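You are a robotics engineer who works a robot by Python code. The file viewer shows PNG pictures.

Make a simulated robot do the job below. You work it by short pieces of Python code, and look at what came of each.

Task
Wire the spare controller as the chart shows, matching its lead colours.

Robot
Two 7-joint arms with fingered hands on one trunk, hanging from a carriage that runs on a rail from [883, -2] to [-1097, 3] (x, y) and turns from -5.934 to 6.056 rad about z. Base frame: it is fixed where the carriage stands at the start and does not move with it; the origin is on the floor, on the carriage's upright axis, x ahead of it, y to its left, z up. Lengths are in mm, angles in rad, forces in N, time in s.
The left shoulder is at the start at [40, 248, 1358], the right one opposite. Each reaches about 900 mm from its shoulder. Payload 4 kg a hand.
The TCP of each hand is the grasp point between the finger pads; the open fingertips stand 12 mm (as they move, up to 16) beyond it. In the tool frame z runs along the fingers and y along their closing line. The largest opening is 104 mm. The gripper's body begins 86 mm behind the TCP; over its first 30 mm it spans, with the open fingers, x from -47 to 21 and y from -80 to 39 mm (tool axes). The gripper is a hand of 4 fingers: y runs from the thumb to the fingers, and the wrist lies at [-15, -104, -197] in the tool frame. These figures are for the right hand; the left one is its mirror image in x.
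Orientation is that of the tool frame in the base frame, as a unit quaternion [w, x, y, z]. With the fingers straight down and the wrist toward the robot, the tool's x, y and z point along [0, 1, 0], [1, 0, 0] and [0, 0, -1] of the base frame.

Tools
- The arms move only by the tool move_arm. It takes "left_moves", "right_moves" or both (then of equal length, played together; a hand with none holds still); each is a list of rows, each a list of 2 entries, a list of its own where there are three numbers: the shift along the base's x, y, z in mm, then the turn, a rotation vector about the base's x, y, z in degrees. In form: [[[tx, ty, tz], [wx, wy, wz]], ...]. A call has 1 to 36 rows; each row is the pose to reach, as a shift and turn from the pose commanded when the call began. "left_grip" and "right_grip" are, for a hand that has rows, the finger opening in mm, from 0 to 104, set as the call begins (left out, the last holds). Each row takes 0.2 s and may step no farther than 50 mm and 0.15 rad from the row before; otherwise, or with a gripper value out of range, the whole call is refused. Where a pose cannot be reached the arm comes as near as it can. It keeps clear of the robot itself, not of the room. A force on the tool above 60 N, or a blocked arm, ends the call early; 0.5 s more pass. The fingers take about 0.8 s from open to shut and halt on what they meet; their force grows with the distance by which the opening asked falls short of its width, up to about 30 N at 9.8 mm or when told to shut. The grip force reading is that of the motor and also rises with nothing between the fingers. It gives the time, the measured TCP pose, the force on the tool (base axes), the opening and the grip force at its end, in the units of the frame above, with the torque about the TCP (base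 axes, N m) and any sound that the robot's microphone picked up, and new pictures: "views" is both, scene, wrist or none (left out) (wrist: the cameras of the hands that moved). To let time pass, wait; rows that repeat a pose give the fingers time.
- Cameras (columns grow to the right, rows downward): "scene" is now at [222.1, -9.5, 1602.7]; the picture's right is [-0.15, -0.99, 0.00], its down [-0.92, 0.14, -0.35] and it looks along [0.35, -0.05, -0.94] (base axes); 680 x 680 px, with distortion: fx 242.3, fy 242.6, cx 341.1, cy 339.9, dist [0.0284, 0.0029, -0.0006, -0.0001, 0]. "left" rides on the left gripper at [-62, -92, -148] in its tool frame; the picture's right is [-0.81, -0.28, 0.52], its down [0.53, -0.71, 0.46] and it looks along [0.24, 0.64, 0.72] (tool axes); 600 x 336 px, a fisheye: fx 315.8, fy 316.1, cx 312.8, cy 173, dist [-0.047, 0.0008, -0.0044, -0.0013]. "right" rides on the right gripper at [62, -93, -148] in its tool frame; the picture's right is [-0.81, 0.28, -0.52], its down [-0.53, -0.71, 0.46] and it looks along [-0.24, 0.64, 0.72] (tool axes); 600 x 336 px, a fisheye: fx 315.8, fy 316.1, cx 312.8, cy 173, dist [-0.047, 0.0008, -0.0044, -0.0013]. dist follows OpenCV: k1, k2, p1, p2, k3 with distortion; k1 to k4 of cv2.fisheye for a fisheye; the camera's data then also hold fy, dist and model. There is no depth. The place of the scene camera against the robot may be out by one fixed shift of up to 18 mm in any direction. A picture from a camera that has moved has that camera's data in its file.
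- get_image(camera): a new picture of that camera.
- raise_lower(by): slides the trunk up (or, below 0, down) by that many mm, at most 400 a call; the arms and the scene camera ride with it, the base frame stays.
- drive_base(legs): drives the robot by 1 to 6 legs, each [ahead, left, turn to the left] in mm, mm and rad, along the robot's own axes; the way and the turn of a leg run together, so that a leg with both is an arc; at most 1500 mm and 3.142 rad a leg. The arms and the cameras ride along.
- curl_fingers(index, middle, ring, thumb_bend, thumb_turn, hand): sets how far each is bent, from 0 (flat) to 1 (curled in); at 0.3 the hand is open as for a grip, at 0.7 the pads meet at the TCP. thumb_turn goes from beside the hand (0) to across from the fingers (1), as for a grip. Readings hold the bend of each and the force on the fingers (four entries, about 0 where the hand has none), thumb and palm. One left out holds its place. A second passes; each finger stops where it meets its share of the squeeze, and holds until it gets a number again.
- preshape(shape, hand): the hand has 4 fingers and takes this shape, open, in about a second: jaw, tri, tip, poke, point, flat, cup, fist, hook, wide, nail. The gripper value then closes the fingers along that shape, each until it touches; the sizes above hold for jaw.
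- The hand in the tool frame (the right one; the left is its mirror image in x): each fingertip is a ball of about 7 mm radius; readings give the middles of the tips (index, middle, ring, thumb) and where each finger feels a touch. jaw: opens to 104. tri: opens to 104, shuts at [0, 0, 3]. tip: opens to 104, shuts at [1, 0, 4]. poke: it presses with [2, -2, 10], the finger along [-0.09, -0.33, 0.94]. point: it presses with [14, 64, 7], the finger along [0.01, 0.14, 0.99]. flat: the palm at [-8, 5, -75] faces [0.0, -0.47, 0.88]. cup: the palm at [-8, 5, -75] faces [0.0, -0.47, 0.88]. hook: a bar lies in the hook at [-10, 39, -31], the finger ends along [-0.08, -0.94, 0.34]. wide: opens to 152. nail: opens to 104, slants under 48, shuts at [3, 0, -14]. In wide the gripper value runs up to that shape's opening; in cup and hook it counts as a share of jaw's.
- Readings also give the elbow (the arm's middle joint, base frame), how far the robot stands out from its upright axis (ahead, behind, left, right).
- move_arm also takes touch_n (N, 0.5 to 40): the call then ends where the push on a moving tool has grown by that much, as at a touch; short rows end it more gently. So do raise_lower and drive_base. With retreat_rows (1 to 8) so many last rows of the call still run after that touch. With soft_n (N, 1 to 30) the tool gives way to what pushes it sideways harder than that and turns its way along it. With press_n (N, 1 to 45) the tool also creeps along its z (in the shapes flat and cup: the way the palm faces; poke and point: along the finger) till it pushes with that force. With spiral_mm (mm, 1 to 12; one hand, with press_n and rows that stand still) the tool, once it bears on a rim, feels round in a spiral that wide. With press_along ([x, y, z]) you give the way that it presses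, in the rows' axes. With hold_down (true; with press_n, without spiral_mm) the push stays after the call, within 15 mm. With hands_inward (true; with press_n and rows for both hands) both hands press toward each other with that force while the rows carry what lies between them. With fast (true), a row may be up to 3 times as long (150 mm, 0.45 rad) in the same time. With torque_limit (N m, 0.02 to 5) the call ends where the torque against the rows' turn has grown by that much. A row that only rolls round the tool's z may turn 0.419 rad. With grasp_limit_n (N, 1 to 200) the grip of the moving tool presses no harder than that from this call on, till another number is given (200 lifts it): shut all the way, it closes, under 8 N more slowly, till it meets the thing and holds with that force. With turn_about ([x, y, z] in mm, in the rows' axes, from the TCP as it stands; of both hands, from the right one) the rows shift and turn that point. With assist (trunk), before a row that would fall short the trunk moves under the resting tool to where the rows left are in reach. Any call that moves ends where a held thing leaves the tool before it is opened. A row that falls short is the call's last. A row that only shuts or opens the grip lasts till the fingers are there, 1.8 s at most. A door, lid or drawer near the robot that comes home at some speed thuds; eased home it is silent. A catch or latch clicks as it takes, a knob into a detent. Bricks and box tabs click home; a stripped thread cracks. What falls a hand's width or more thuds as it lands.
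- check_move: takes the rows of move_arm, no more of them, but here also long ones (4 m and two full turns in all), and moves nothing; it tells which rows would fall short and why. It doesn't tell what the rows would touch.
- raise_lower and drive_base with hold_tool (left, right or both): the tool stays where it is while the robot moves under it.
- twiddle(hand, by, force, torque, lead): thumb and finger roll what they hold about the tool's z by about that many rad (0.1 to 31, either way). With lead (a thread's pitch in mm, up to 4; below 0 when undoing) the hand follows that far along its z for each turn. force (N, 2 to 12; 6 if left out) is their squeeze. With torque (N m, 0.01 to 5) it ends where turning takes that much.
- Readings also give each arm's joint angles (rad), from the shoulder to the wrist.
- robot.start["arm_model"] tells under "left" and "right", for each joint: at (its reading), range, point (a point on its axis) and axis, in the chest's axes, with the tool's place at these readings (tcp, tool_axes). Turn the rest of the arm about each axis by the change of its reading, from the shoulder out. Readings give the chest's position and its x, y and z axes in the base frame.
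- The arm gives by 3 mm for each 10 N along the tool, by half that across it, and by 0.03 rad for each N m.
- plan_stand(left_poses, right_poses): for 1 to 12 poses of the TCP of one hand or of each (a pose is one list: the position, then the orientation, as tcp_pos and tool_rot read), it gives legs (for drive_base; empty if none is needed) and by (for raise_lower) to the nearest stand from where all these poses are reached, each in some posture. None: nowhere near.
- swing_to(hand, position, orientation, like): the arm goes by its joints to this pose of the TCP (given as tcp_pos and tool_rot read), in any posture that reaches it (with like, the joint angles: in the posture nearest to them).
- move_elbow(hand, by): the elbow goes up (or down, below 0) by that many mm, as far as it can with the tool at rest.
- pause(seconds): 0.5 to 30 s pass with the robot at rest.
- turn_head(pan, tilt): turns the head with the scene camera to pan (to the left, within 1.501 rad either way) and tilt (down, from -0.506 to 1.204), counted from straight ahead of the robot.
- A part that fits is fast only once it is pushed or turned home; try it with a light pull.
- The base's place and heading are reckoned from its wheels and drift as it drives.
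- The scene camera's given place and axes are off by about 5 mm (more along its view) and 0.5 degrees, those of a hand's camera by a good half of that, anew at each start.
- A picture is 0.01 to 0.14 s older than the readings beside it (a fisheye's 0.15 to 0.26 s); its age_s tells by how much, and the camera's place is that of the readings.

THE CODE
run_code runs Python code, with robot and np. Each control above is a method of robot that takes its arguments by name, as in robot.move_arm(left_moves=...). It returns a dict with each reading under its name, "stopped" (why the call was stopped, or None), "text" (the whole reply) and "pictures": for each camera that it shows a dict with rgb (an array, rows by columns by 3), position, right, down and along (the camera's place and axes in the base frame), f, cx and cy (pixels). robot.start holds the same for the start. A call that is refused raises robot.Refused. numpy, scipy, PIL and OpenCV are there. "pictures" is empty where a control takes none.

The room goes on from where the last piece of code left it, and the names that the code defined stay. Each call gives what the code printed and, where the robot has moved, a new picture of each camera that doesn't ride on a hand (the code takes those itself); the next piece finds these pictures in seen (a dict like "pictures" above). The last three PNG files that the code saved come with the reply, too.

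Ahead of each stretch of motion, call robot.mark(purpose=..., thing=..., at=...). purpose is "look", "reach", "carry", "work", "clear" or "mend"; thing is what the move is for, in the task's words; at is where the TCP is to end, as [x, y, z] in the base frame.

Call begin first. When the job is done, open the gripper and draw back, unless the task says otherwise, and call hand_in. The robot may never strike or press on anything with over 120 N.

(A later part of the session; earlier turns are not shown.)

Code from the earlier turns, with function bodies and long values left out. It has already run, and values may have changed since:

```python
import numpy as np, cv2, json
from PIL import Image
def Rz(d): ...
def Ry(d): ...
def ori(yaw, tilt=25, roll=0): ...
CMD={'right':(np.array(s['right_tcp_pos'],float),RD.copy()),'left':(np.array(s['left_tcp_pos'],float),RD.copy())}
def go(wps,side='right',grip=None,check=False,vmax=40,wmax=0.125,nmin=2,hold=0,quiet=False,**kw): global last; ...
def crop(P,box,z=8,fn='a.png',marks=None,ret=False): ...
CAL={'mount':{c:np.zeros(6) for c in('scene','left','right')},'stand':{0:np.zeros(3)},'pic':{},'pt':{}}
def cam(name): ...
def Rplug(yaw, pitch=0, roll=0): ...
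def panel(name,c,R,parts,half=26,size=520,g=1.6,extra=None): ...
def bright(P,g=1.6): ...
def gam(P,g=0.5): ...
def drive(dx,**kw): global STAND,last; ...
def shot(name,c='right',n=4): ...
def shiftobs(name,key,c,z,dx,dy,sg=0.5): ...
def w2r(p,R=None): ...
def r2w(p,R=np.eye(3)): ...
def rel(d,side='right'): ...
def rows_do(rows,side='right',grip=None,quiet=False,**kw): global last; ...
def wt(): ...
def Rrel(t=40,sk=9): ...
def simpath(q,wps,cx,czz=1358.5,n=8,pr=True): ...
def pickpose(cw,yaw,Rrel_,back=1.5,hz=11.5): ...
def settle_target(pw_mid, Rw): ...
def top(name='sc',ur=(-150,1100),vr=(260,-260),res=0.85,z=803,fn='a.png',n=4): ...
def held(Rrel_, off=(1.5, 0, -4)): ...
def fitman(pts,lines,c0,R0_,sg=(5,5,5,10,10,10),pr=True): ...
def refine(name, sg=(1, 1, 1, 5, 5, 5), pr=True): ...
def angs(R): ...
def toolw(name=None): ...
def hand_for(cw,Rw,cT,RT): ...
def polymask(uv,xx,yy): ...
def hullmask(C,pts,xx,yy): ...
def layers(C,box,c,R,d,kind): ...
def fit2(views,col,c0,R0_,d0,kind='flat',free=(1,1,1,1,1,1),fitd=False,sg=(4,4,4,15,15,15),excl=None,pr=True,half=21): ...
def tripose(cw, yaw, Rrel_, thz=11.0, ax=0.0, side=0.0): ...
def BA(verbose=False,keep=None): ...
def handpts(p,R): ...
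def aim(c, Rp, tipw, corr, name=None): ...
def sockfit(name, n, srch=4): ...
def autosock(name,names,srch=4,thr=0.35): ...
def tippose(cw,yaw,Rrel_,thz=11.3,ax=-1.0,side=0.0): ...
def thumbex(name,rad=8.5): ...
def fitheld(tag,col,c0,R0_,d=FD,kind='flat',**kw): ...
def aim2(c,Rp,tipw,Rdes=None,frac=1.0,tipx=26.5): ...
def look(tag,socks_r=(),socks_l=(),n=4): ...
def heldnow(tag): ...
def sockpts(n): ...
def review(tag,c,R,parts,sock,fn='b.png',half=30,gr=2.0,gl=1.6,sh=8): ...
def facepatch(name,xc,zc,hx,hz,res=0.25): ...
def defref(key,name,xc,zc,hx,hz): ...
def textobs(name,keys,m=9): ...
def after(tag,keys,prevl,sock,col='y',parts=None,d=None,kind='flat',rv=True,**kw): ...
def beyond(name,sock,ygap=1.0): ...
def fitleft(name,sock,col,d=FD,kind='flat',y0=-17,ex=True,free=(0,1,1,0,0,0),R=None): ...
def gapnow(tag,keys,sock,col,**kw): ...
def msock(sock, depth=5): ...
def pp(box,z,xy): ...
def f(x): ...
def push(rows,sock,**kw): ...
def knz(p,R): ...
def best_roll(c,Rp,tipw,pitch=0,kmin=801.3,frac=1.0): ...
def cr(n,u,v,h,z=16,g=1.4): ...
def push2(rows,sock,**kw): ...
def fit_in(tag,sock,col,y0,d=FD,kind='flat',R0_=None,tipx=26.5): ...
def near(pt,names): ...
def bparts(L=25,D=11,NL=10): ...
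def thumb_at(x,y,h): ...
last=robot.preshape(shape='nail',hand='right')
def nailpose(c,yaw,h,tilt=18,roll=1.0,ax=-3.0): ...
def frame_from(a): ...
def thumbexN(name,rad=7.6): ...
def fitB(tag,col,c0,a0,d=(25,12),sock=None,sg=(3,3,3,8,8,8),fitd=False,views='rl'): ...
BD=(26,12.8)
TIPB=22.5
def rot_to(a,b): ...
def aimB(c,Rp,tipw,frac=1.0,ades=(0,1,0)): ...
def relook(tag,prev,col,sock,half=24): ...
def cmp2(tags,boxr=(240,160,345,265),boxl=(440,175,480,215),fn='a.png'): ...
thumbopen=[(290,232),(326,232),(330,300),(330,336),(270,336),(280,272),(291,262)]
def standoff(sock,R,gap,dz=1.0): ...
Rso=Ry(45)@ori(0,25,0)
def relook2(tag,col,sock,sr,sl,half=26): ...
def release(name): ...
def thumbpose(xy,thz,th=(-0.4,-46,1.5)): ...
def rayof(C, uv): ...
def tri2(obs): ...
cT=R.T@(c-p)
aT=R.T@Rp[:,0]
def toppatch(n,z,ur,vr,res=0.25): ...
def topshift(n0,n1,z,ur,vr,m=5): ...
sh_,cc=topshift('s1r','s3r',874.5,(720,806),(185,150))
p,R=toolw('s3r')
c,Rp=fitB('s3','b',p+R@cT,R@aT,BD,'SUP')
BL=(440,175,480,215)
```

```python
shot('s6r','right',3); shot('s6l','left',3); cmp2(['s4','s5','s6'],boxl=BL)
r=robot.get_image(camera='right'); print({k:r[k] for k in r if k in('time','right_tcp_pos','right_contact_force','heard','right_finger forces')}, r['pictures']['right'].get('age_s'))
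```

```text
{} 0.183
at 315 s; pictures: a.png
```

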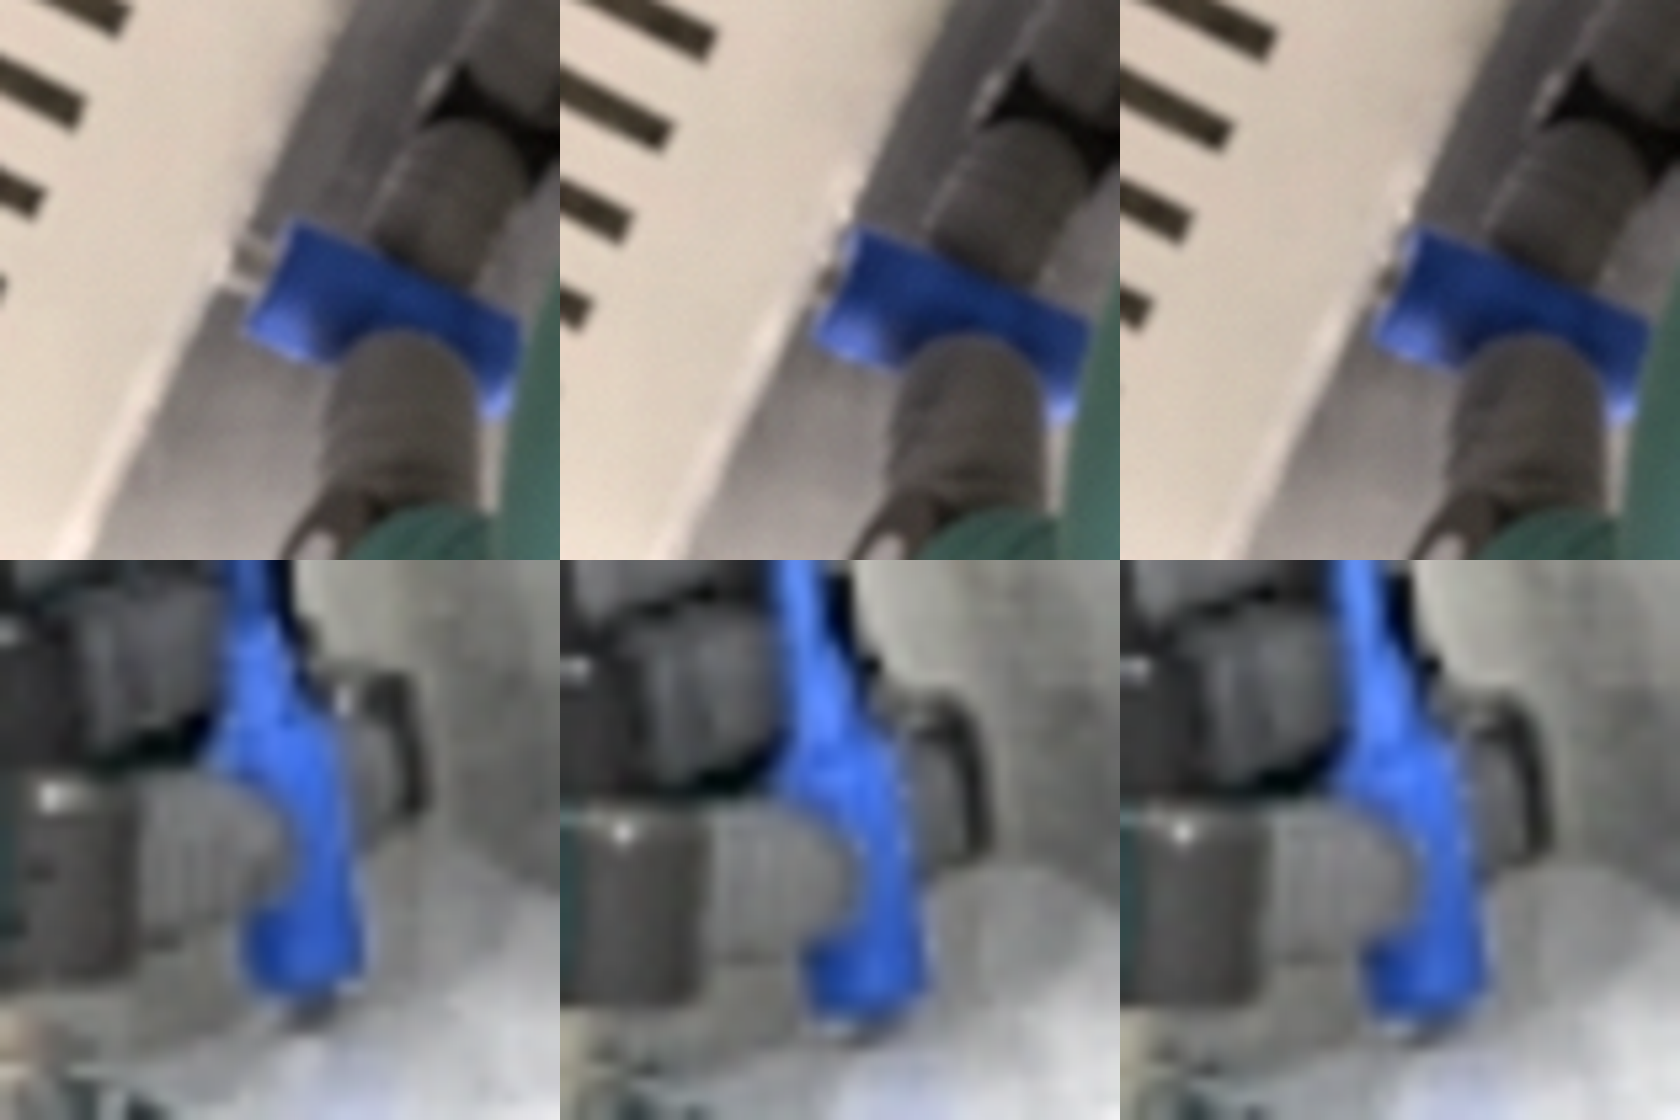

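```python
push([(0.2,1.2,0.0),(0.2,1.2,0.0),(0.2,1.2,0.0)],'SUP')
shot('s7r','right',3); shot('s7l','left',3); cmp2(['s4','s5','s7'],boxl=BL)
```

```text
stopped None | heard None | tcp [757.1, 128.5, 825.9] cmd [753.66 139.27 827.52] F [1.2, -12.9, -0.3] [0.99, -13.65, -0.52] fing [28.2, 0.0, 0.0, 0.0, 27.8, 0.0] [4.4, 9.7, -14.5] [0.8, -10.9, -15.2]
F on plug [-0.99 13.65  0.52] M about nose [63. 15. 55.]
at 316 s; pictures: scene, a.png
```

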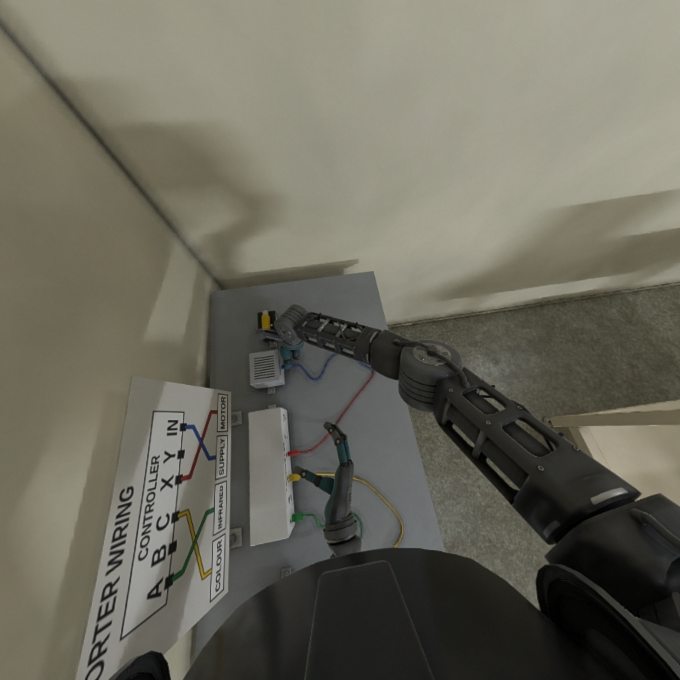

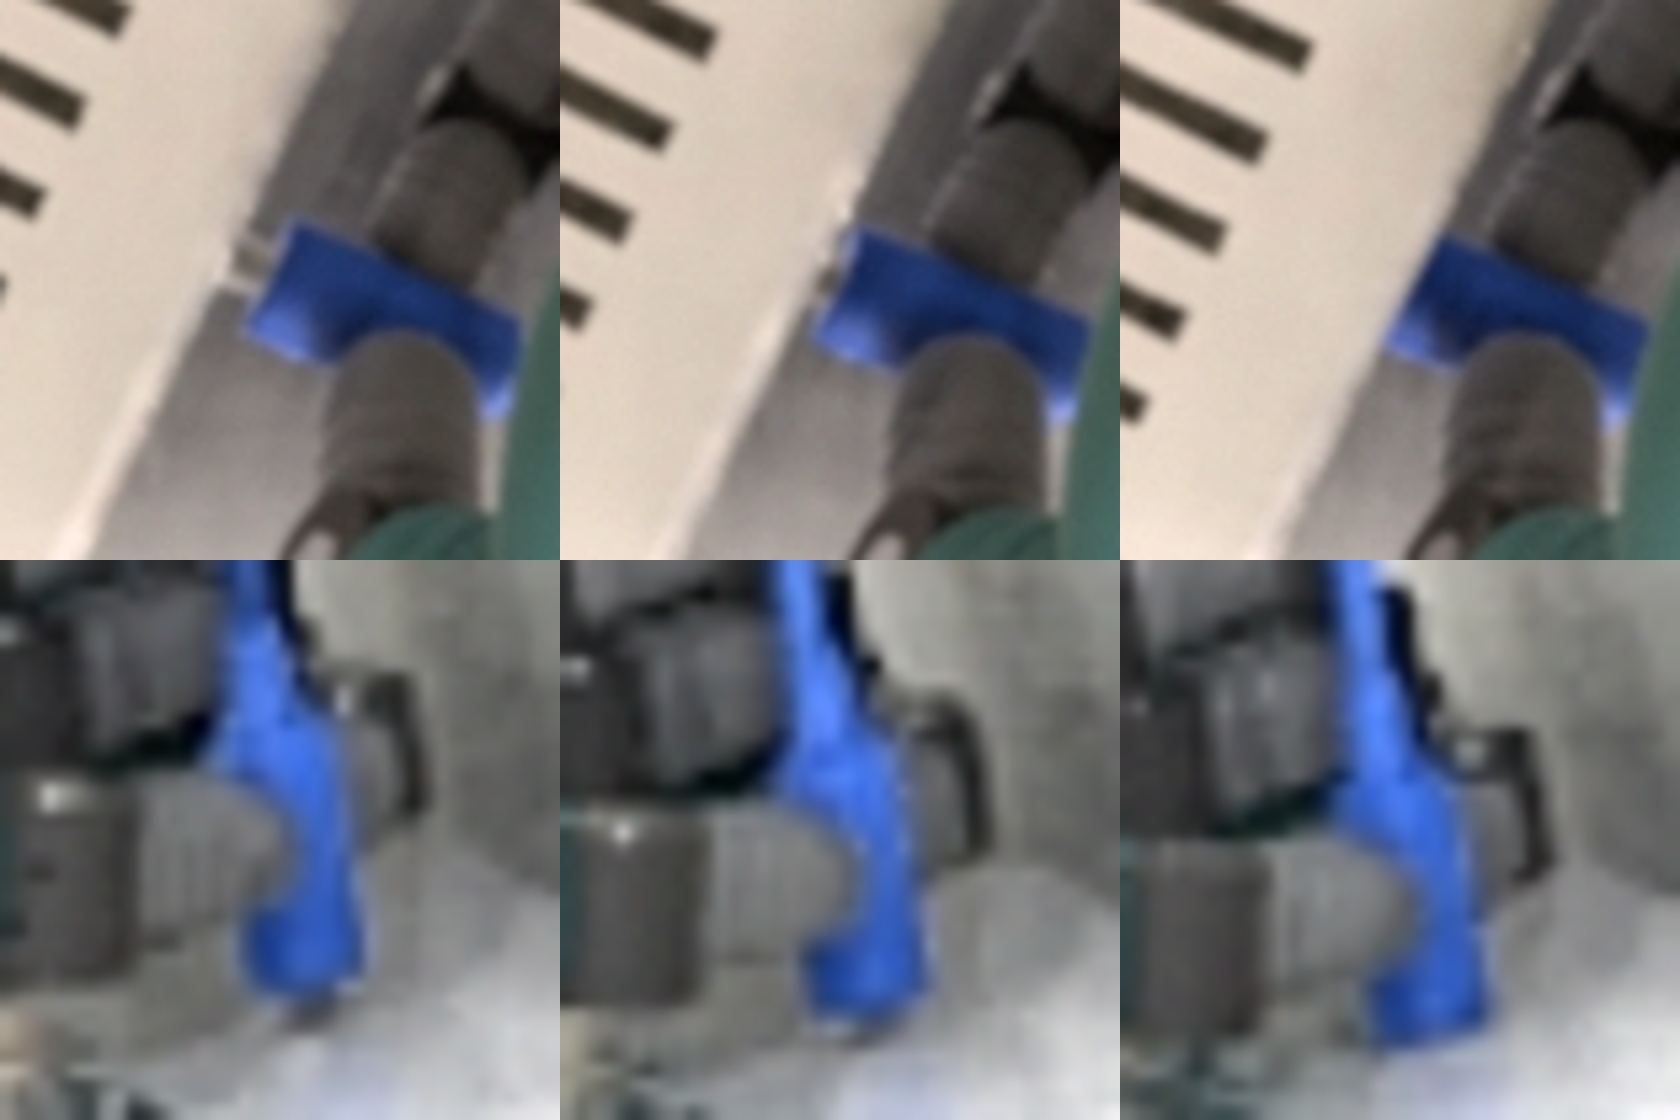

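```python
robot.mark(purpose='work',thing='light pull on the blue plug in SUPPLY',at=[756.,126.,825.])
push([(0.4,-3.5,-0.6),(0.8,-7.2,-1.3),(1.3,-11,-2.0),(1.7,-14.5,-2.7),(1.9,-17,-3.1),(1.9,-17,-3.1),(1.9,-17,-3.1)],'SUP')
shot('s8r','right',3); shot('s8l','left',3); cmp2(['s5','s7','s8'],boxl=BL)
top('sc',ur=(450,950),vr=(200,-300),res=0.5,fn='b.png')
```

```text
stopped None | heard None | tcp [754.5, 125.8, 825.9] cmd [755.56 122.27 824.42] F [0.9, 4.9, -0.8] [0.67, 5.45, 0.13] fing [26.8, 0.0, 0.1, 0.0, 26.7, 0.1] [4.4, 9.7, -14.5] [4.7, -11.3, -15.1]
F on plug [-0.67 -5.45 -0.13] M about nose [ -2. -13. -27.]
at 318 s; pictures: scene, a.png, b.png
```

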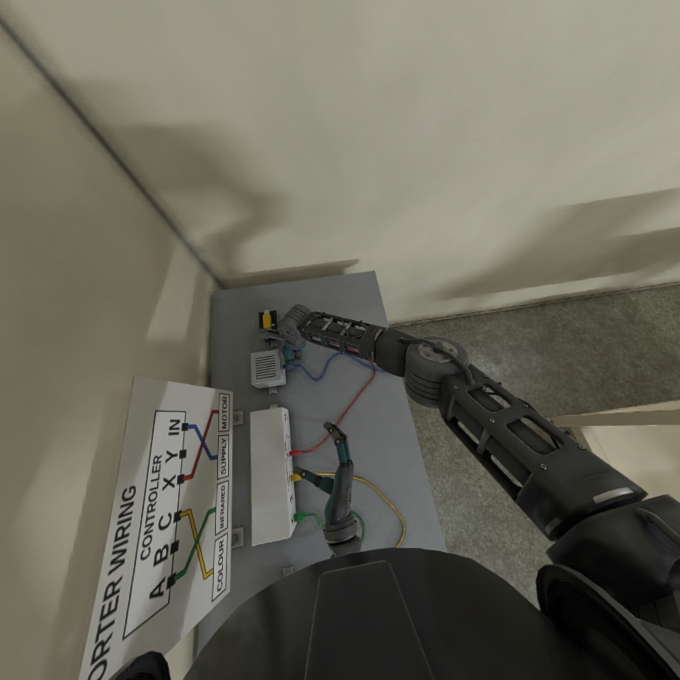

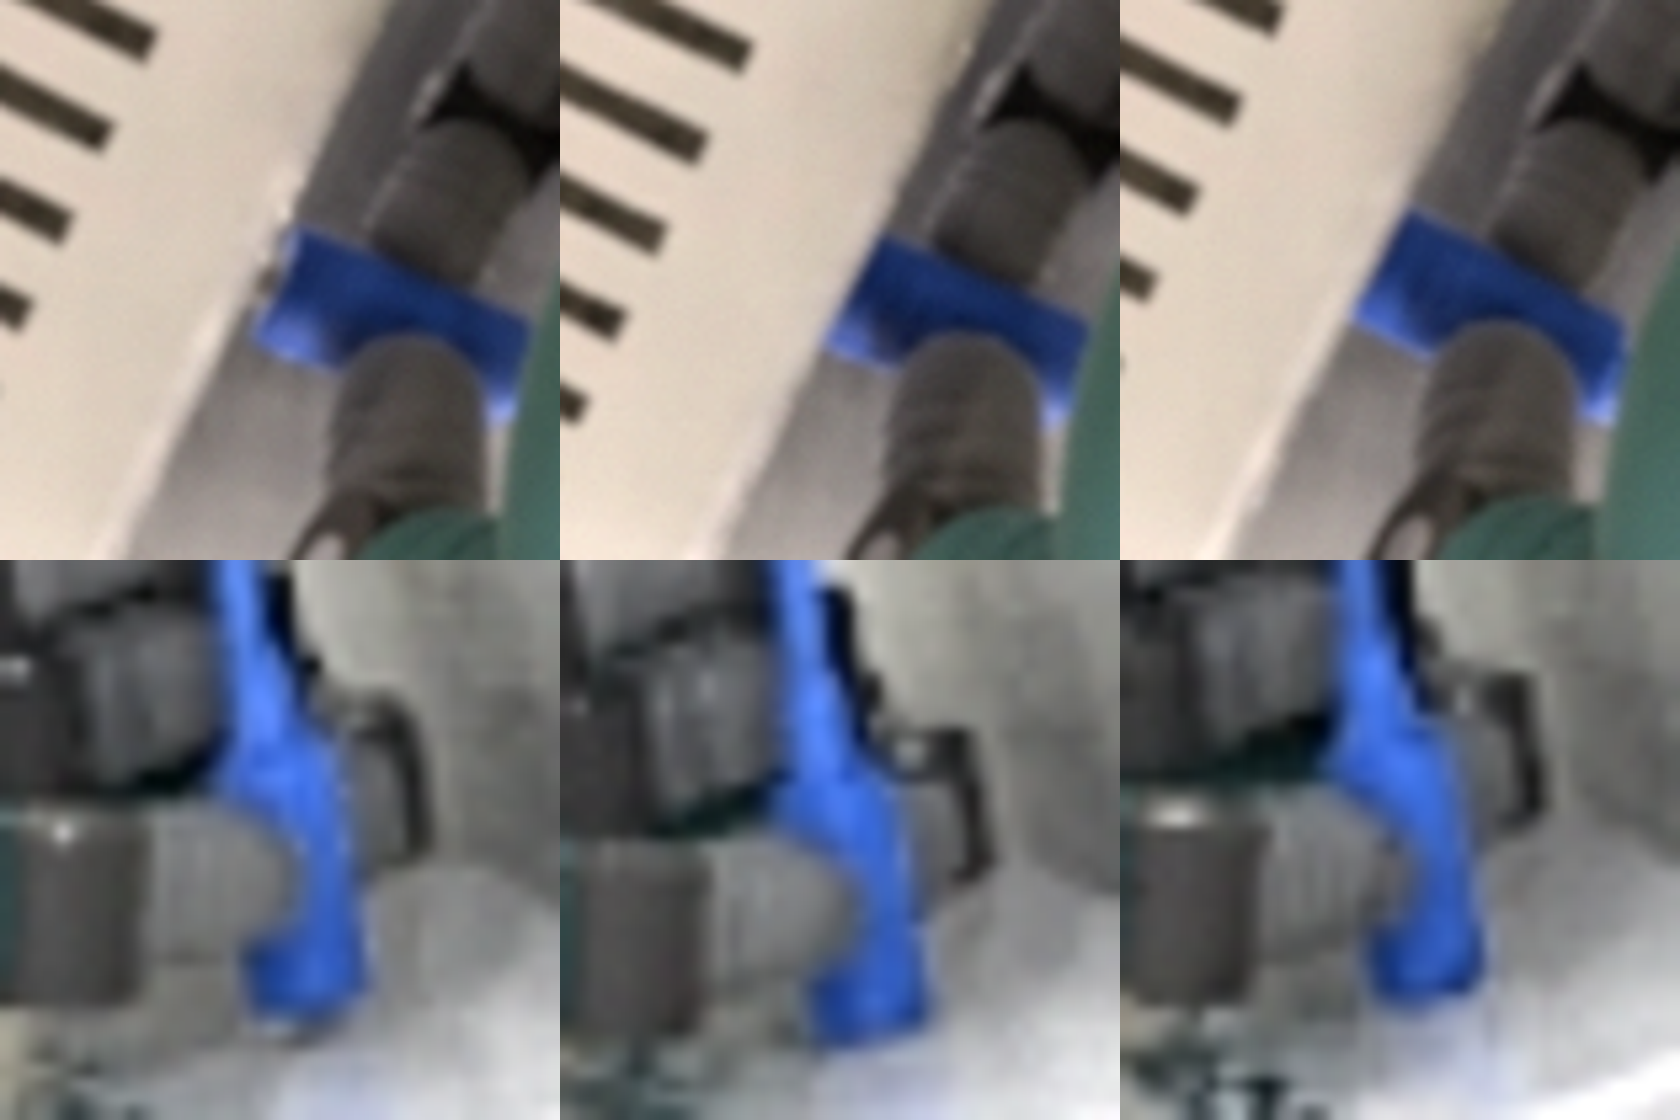

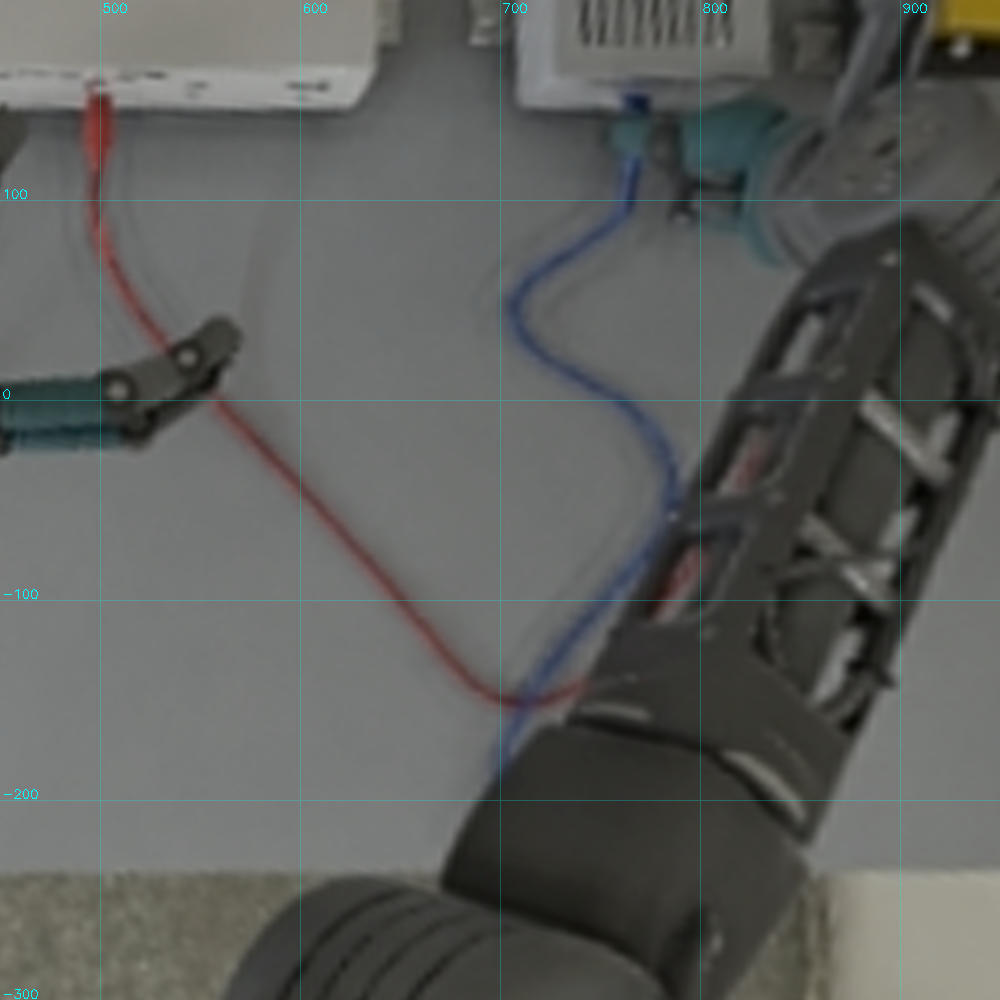

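```python
release('blue plug in SUPPLY')
shot('s9r','right',3); shot('s9l','left',3); cmp2(['s7','s8','s9'],boxr=(200,130,345,275),boxl=BL)
shot('sc','scene',4)
b2=np.array([692,-211,808.5]); y2=171
pk,Rk=nailpose(b2,y2,3,roll=-1); pre=pk+[0,0,45]
p0,Rc=CMD['right']
wps=[(np.array([760,0,915.]),Rz(55)@Ry(20)@ori(0,17,0)),(pre+[8,40,35],Rz(-15)@Rk),(pre,Rk)]
q1=simpath(np.array(last['right_joint angles']),wps+[(pk,Rk)],312)
c=go(wps+[(pk,Rk)],check=True)
top('sc',ur=(450,950),vr=(200,-300),res=0.5,fn='b.png')
```

```text
None [0.1, 0.1, 0.0, 0.1, 0.1, 0.0] [-0.5, 0.6, -0.3] None
err 0.000 q [ 1.07  0.45 -1.55  1.51  1.35 -1.01  0.2 ] el [ 309. -361. 1213.] wr [ 487.  -70. 1124.]
err 0.000 q [ 1.03  0.49 -1.62  1.28  1.73 -1.63 -1.83] el [ 296. -374. 1202.] wr [ 518. -145. 1050.]
err 0.000 q [ 1.01  0.49 -1.71  1.27  1.61 -1.65 -2.06] el [ 293. -374. 1196.] wr [ 499. -153. 1015.]
err 0.000 q [ 0.95  0.41 -1.73  1.1   1.59 -1.6  -2.15] el [ 290. -349. 1175.] wr [ 499. -153.  970.]
26 rows: every row is in reach
right fingertips at the last pose, as now bent (base frame): [[674.0, -206.0, 803.0], [701.0, -189.0, 832.0], [707.0, -171.0, 834.0], [712.0, -212.0, 804.0]]
at 319 s; pictures: scene, a.png, b.png
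```

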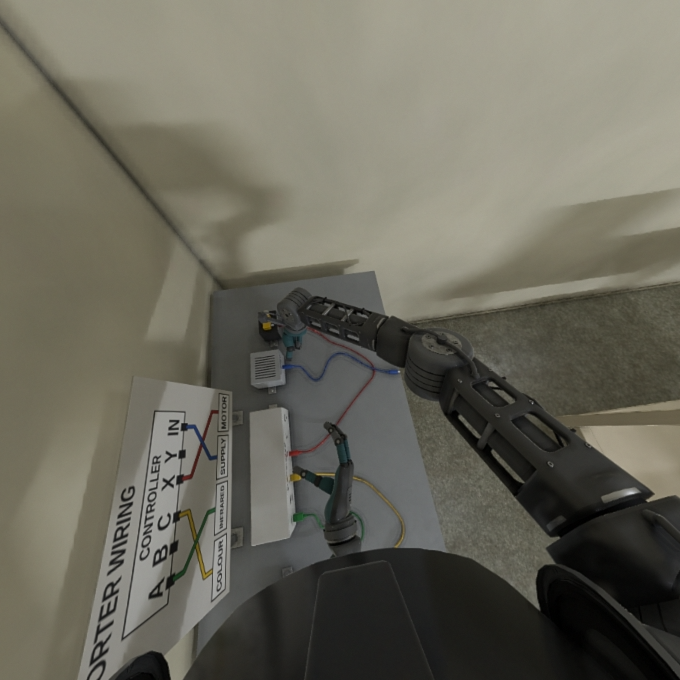

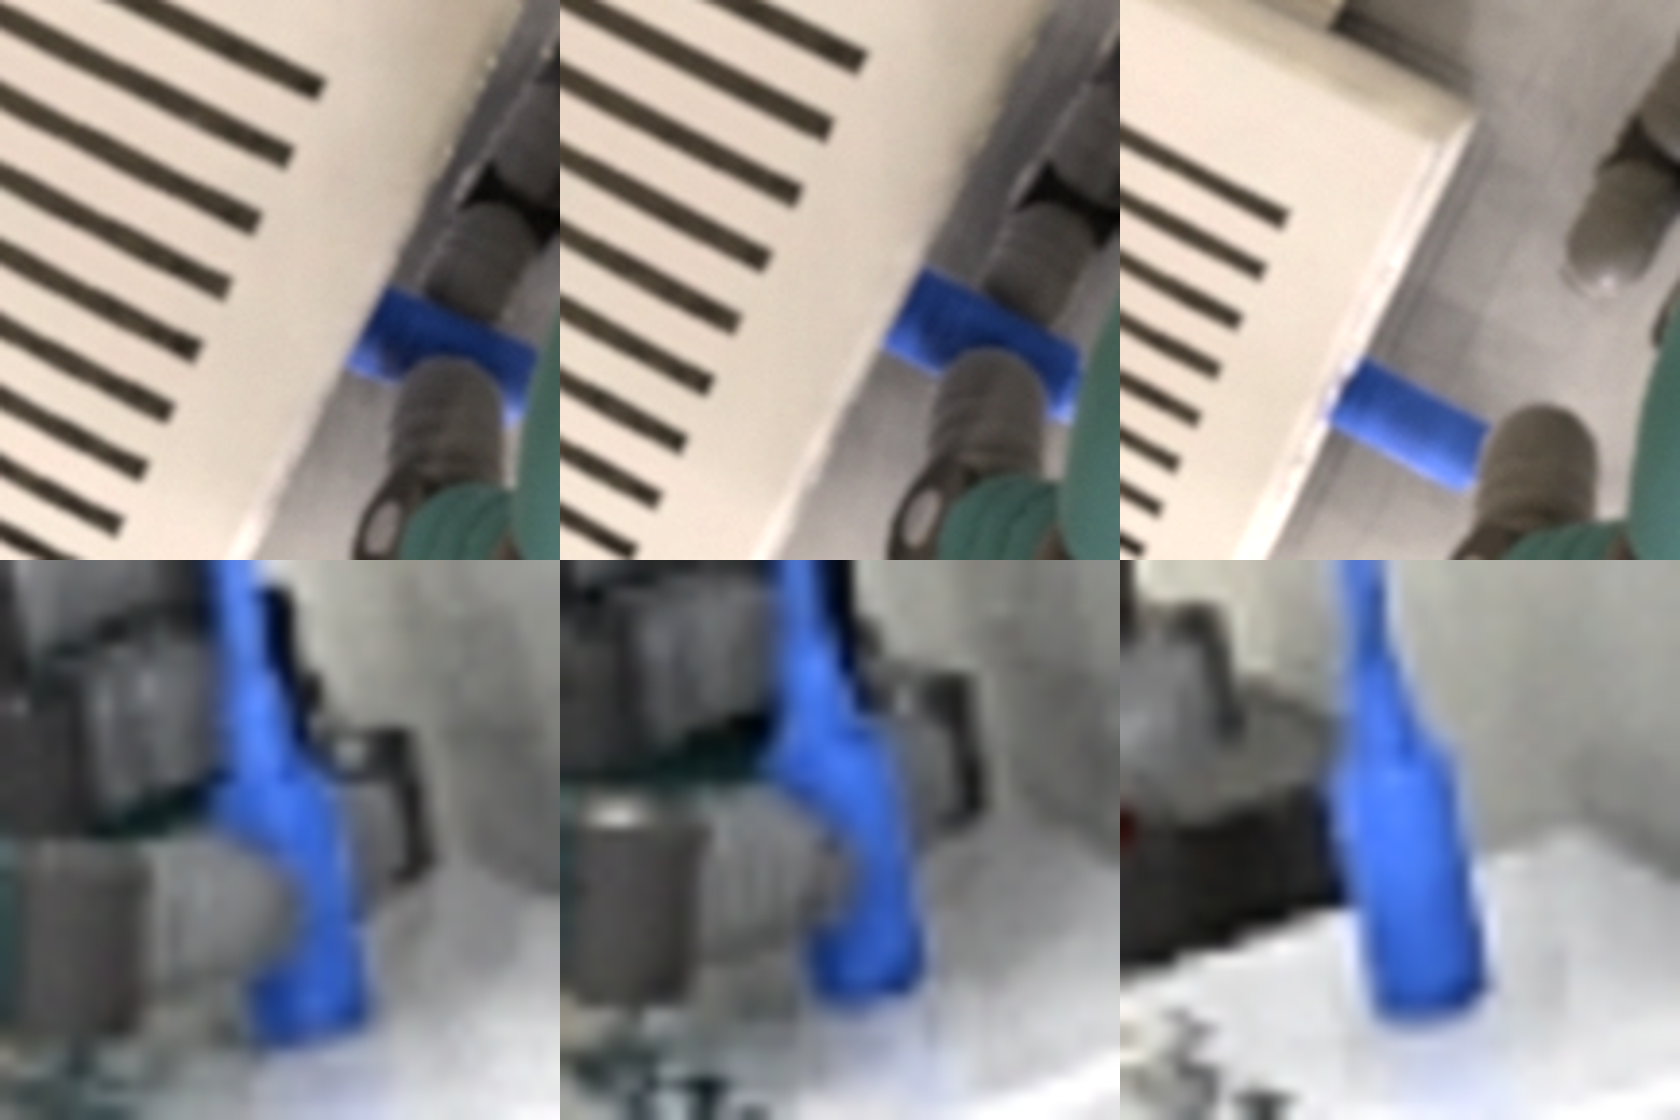

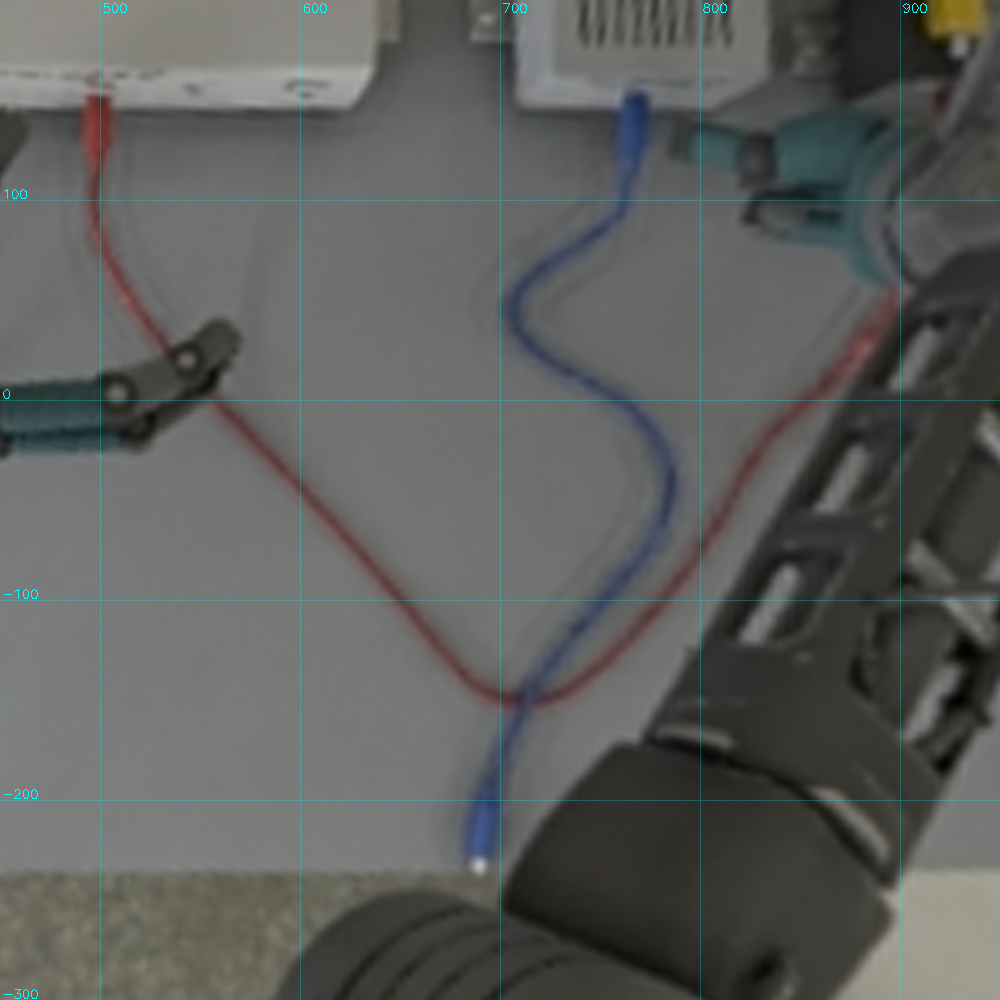

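```python
b2,Rb2,_=fit2(['sc'],'b',b2,Rplug(y2),BD,'barrel',free=(1,1,0,0,0,1),half=17); print(angs(Rb2))
y2=172; b2=b2+[3,0,0]
pk,Rk=nailpose(b2,y2,3,roll=-1); pre=pk+[0,0,28]
wps=[(np.array([760,0,915.]),Rz(55)@Ry(20)@ori(0,17,0)),(pre+[6,30,40],Rz(-14)@Rk),(pre,Rk)]
robot.mark(purpose='reach',thing='second blue plug',at=list(map(float,pk)))
c=go(wps,check=True)
if 'every row' in c['text']:
    go(wps,hold=1,quiet=True)
    print(last['stopped'],last['right_grip_width'],last['right_fingertips'],wt()[[0,3]],last['right_joint angles'])
    shot('t0r','right',3)
    b2m,Rb2m,_=fit2(['t0r'],'b',b2,Rplug(y2),BD,'barrel',free=(1,1,0,0,0,1),half=22,excl={'t0r':[thumbopen]})
    t=wt(); m=(t[0]+t[3])/2; print(b2m,angs(Rb2m),'mid tips rel',Rz(-y2)@(m-b2m))
    Image.fromarray(panel('t0r',b2m,Rb2m,bparts(*BD,9.5),half=45,size=900,extra=wt()[[0,3]])).save('a.png')
```

```text
c [ 689.99 -211.95  808.5 ] moved [-2.01 -0.95  0.    0.    0.   -1.69] dims (26, 12.8) cost 0.3
[169.3   0.   90. ]
25 rows: every row is in reach
right fingertips at the last pose, as now bent (base frame): [[675.0, -208.0, 831.0], [702.0, -190.0, 860.0], [707.0, -172.0, 862.0], [713.0, -213.0, 832.0]]
None 22.8 [[3.3, 18.3, -14.5], [-8.1, -3.4, -47.1], [-25.0, -6.5, -56.1], [3.0, -18.8, -14.7]] [[ 675.43 -207.55  832.26]
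 [ 712.2  -212.47  831.65]] [0.993, 0.447, -1.712, 1.197, 1.592, -1.648, -2.11]
c [ 695.28 -212.11  808.5 ] moved [ 2.29 -0.16  0.    0.    0.   -0.24] dims (26, 12.8) cost 4.4
[ 695.28 -212.11  808.5 ] [171.8   0.   90. ] mid tips rel [ 1.75 -1.88 23.45]
at 325 s; pictures: scene, a.png
```

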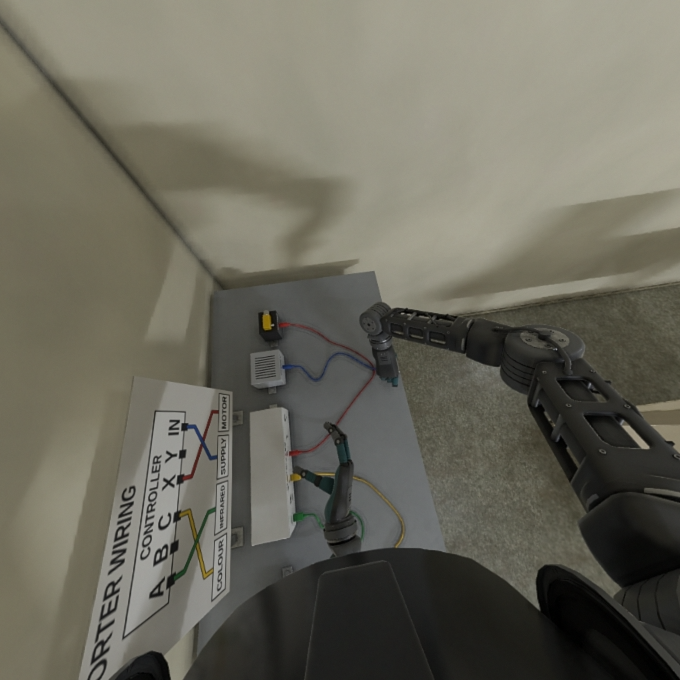

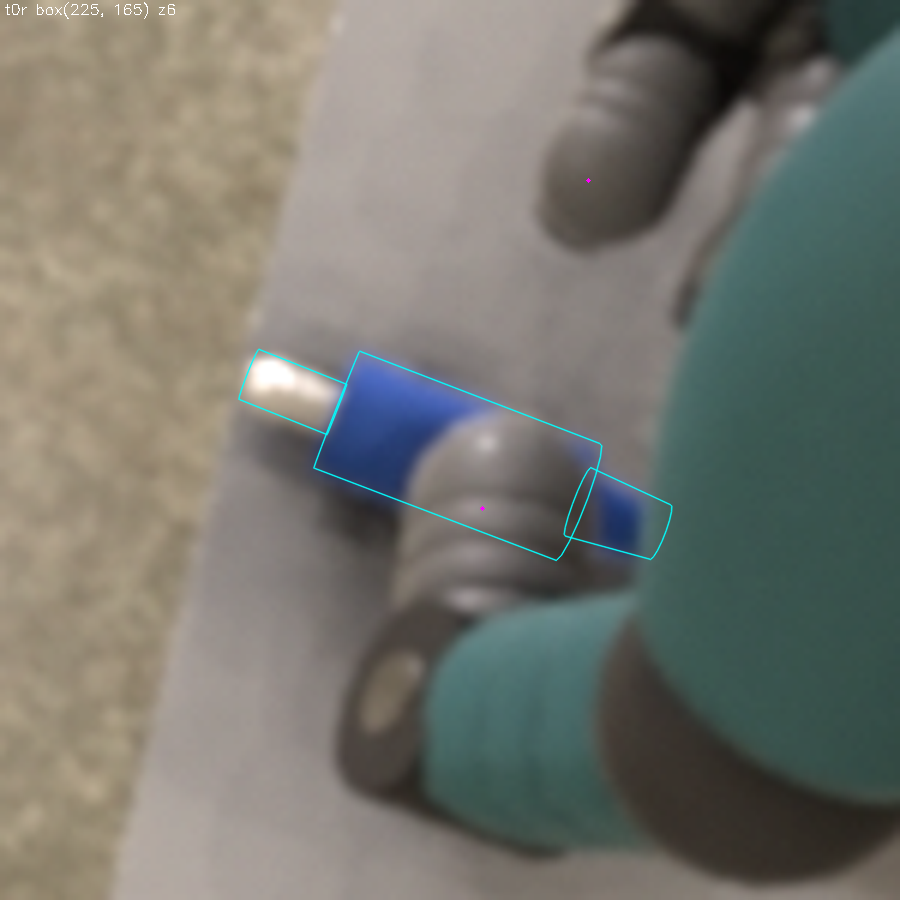

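```python
p0,Rc=CMD['right']
go([(p0+[2.5,1.3,-10],Rc),(p0+[2.5,1.3,-29],Rc)],vmax=5,touch_n=3,quiet=True)
print(last['stopped'],last['right_contact_force'],wt()[[0,3]],last['right_finger forces'])
shot('t1r','right',3)
b2n,Rb2n,_=fit2(['t1r'],'b',b2m,Rb2m,BD,'barrel',free=(1,1,0,0,0,1),half=22,excl={'t1r':[thumbopen]})
t=wt(); m=(t[0]+t[3])/2; rel=Rz(-y2)@(m-b2n); print(b2n,angs(Rb2n),'mid tips rel',rel)
if wt()[[0,3],2].max()<812 and abs(rel[0])<4 and -7<rel[1]<0:
    rows_do([[(0,0,0),(0,0,0)]]*4,grip=4.5,press_n=3,quiet=True)
    print(last['stopped'],last['right_grip_width'],last['right_finger forces'],last['right_contact_force'],last['right_touch'],last['right_fingertips'])
    if last['right_finger forces'][0]>1.0 and last['right_finger forces'][4]>1.0:
        robot.mark(purpose='carry',thing='second blue plug to port IN',at=[592.,95.,826.])
        rows_do([[(0,z/4,z),(0,0,0)] for z in(4,12,20,20)],quiet=True)
        print(last['stopped'],last['right_grip_width'],last['right_finger forces'],last['right_contact_force'],last['right_touch'],last['right_fingertips'])
shot('t2r','right',3)
Image.fromarray(np.hstack([crop(bright(cam(n),1.5),(230,140,370,280),5,ret=True) for n in('t1r','t2r')])).save('a.png')
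```

```text
stopped in row 7 (right hand): the force on the tool changed by as much as was asked; the commanded pose now lies on the row's line, as far along as the tool got [-0.8, -0.3, 1.0] [[ 679.11 -206.35  810.13]
 [ 715.87 -211.31  809.58]] [0.0, 0.1, 0.1, 0.0, 1.2, 0.0]
c [ 696.19 -212.82  808.5 ] moved [ 0.9  -0.7   0.    0.    0.    0.44] dims (26, 12.8) cost 14.9
[ 696.19 -212.82  808.5 ] [172.2   0.   90. ] mid tips rel [-0.74 -4.13  1.36]
None 7.4 [9.5, 0.0, 0.0, 0.0, 8.7, 0.1] [-0.3, -1.0, 3.9] [[2.7, 4.6, -12.8], None, None, [3.1, -6.6, -15.1]] [[2.6, 10.0, -13.8], [-7.7, -3.7, -58.5], [-24.2, -3.6, -66.1], [3.5, -12.5, -16.5]]
None 7.1 [7.1, 0.0, 0.0, 0.0, 7.2, 0.0] [0.6, 0.2, 0.3] [[3.2, 3.9, -12.9], None, None, [2.7, -7.1, -14.0]] [[2.6, 10.0, -13.8], [-7.7, -3.7, -58.5], [-24.2, -3.6, -66.1], [3.1, -12.6, -14.7]]
at 331 s; pictures: scene, a.png
```

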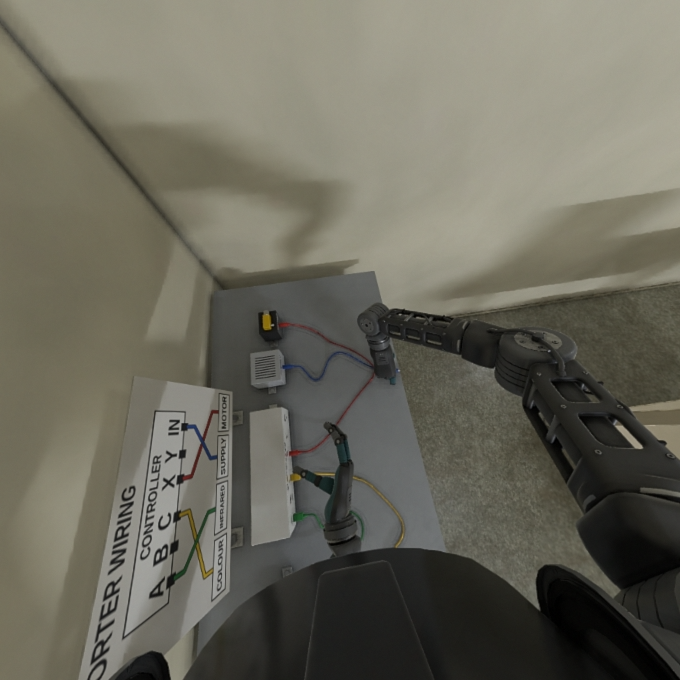

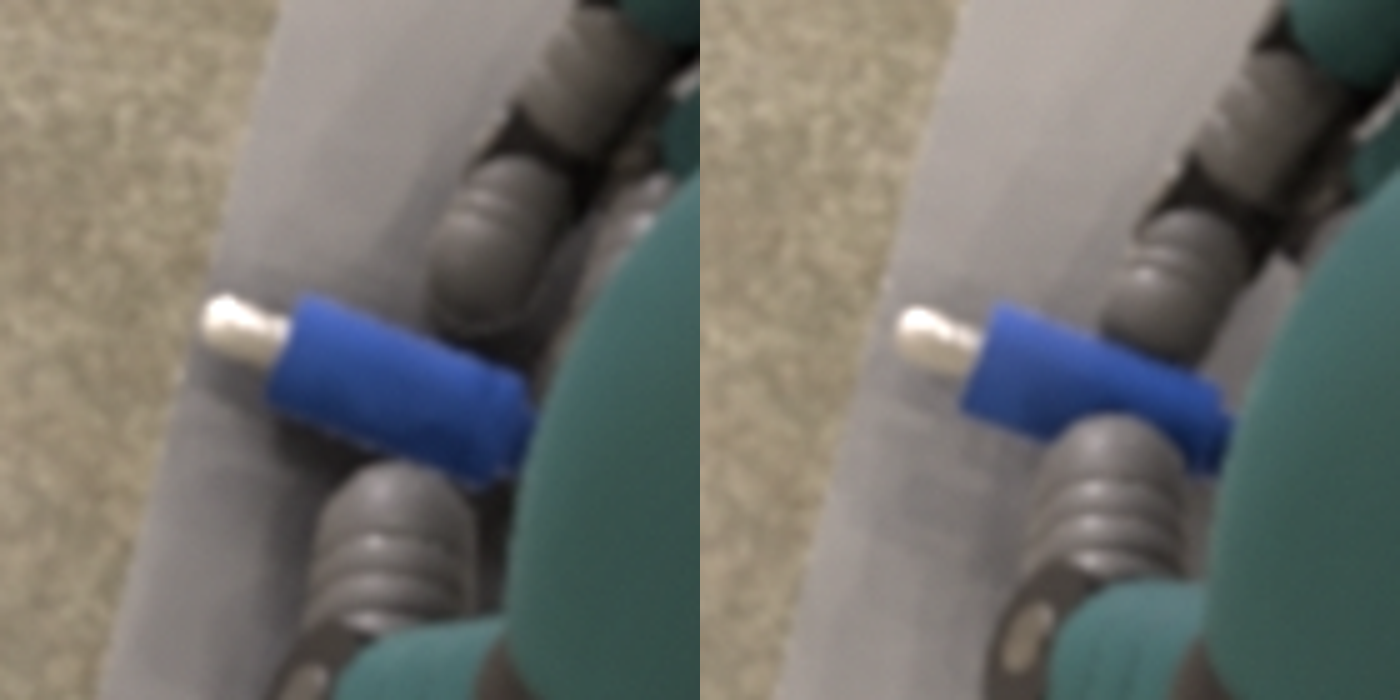

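```python
cT=np.array([6.6,-2.9,-13.2]); aT=np.array([0.965,0.0,0.26]); aT/=np.linalg.norm(aT)
so=standoff('IN',Rso,25,3); print(so[0])
p0,Rc=CMD['right']
wps=[(p0+[-12,10,35],Rz(-18)@Rc),(np.array([640,-150,880.]),Rz(100)@Ry(8)@ori(0,20,0)),(np.array([612,-50,875.]),Rz(42)@Ry(24)@ori(0,22,0)),(so[0]+[3,-35,14],Rz(6)@Ry(42)@ori(0,25,0)),so]
q1=simpath(np.array(last['right_joint angles']),wps,312)
c=go(wps,check=True,vmax=35)
if 'every row' in c['text']:
    go(wps,grip=1.4,vmax=35,hold=1,quiet=True)
    print(last['stopped'],last['right_grip_width'],last['right_finger forces'],last['right_contact_force'],last['right_touch'],last['right_fingertips'],last.get('heard'))
    look('u0',('Y','IN'),('Y','IN'))
    Image.fromarray(np.vstack([bright(cam('u0r'),1.3)['rgb'],bright(cam('u0l'),1.3)['rgb']])).resize((1200,1344)).save('a.png')
    p,R=toolw('u0r'); c,Rp=fitB('u0','b',p+R@cT,R@aT,BD,None)
    print('c',c,'axis',Rp[:,0],'tip rel',c+Rp[:,0]*TIPB-CAL['pt']['IN'],'in hand',R.T@(c-p),R.T@Rp[:,0])
    review('u0',c,Rp,bparts(*BD,9.5),'IN',half=38,sh=18,gr=1.5,gl=1.3)
```

```text
[593.93  95.55 825.51]
err 0.000 q [ 0.97  0.56 -1.6   1.31  1.7  -1.6  -1.84] el [ 280. -394. 1193.] wr [ 503. -176. 1029.]
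err 0.000 q [ 0.88  0.85 -1.51  1.76  1.66 -1.11 -0.87] el [ 224. -472. 1208.] wr [ 422. -213. 1073.]
err 0.000 q [ 0.8   0.76 -1.55  1.96  1.   -0.96  0.69] el [ 225. -449. 1180.] wr [ 341. -131. 1079.]
err 0.000 q [ 0.65  0.44 -1.47  1.73  0.87 -1.11  1.44] el [ 227. -359. 1116.] wr [ 333.  -32. 1038.]
err 0.000 q [ 0.61  0.34 -1.46  1.63  0.85 -1.1   1.54] el [ 225. -328. 1102.] wr [ 330.   -1. 1021.]
26 rows: every row is in reach
right fingertips at the last pose, as now bent (base frame): [[611.0, 92.0, 827.0], [627.0, 63.0, 862.0], [626.0, 45.0, 862.0], [595.0, 92.0, 844.0]]
None 4.8 [26.8, 0.1, 0.1, 0.0, 26.6, 0.1] [-0.2, -0.9, -0.2] [[4.1, 4.3, -11.6], None, None, [3.6, -6.8, -13.1]] [[3.5, 9.0, -14.0], [-8.5, -3.7, -58.0], [-24.2, -3.6, -66.1], [2.4, -12.1, -15.8]] None
u0r: Y [1.3 1.6] q0.03 ; IN [1.4 1.6] q0.02 ; 
u0r pic err [ 0.28  0.61 -0.1   2.35 -1.74 -0.97] res px [ 0. -0. -0.  0.]
u0l: Y [ 0.1 -1.5] q0.02 ; IN [-0.  -1.5] q0.03 ; 
u0l pic err [-0.06  0.35  0.12  1.32 -0.28  2.88] res px [-0. -0.  0.  0.]
c [601.18  97.63 836.47] axis [0.13 0.99 0.11] tip rel [ -0.48 -23.91   1.16] in hand [  5.98  -3.4  -13.24] [0.96 0.02 0.27]
at 336 s; pictures: scene, a.png, b.png
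```

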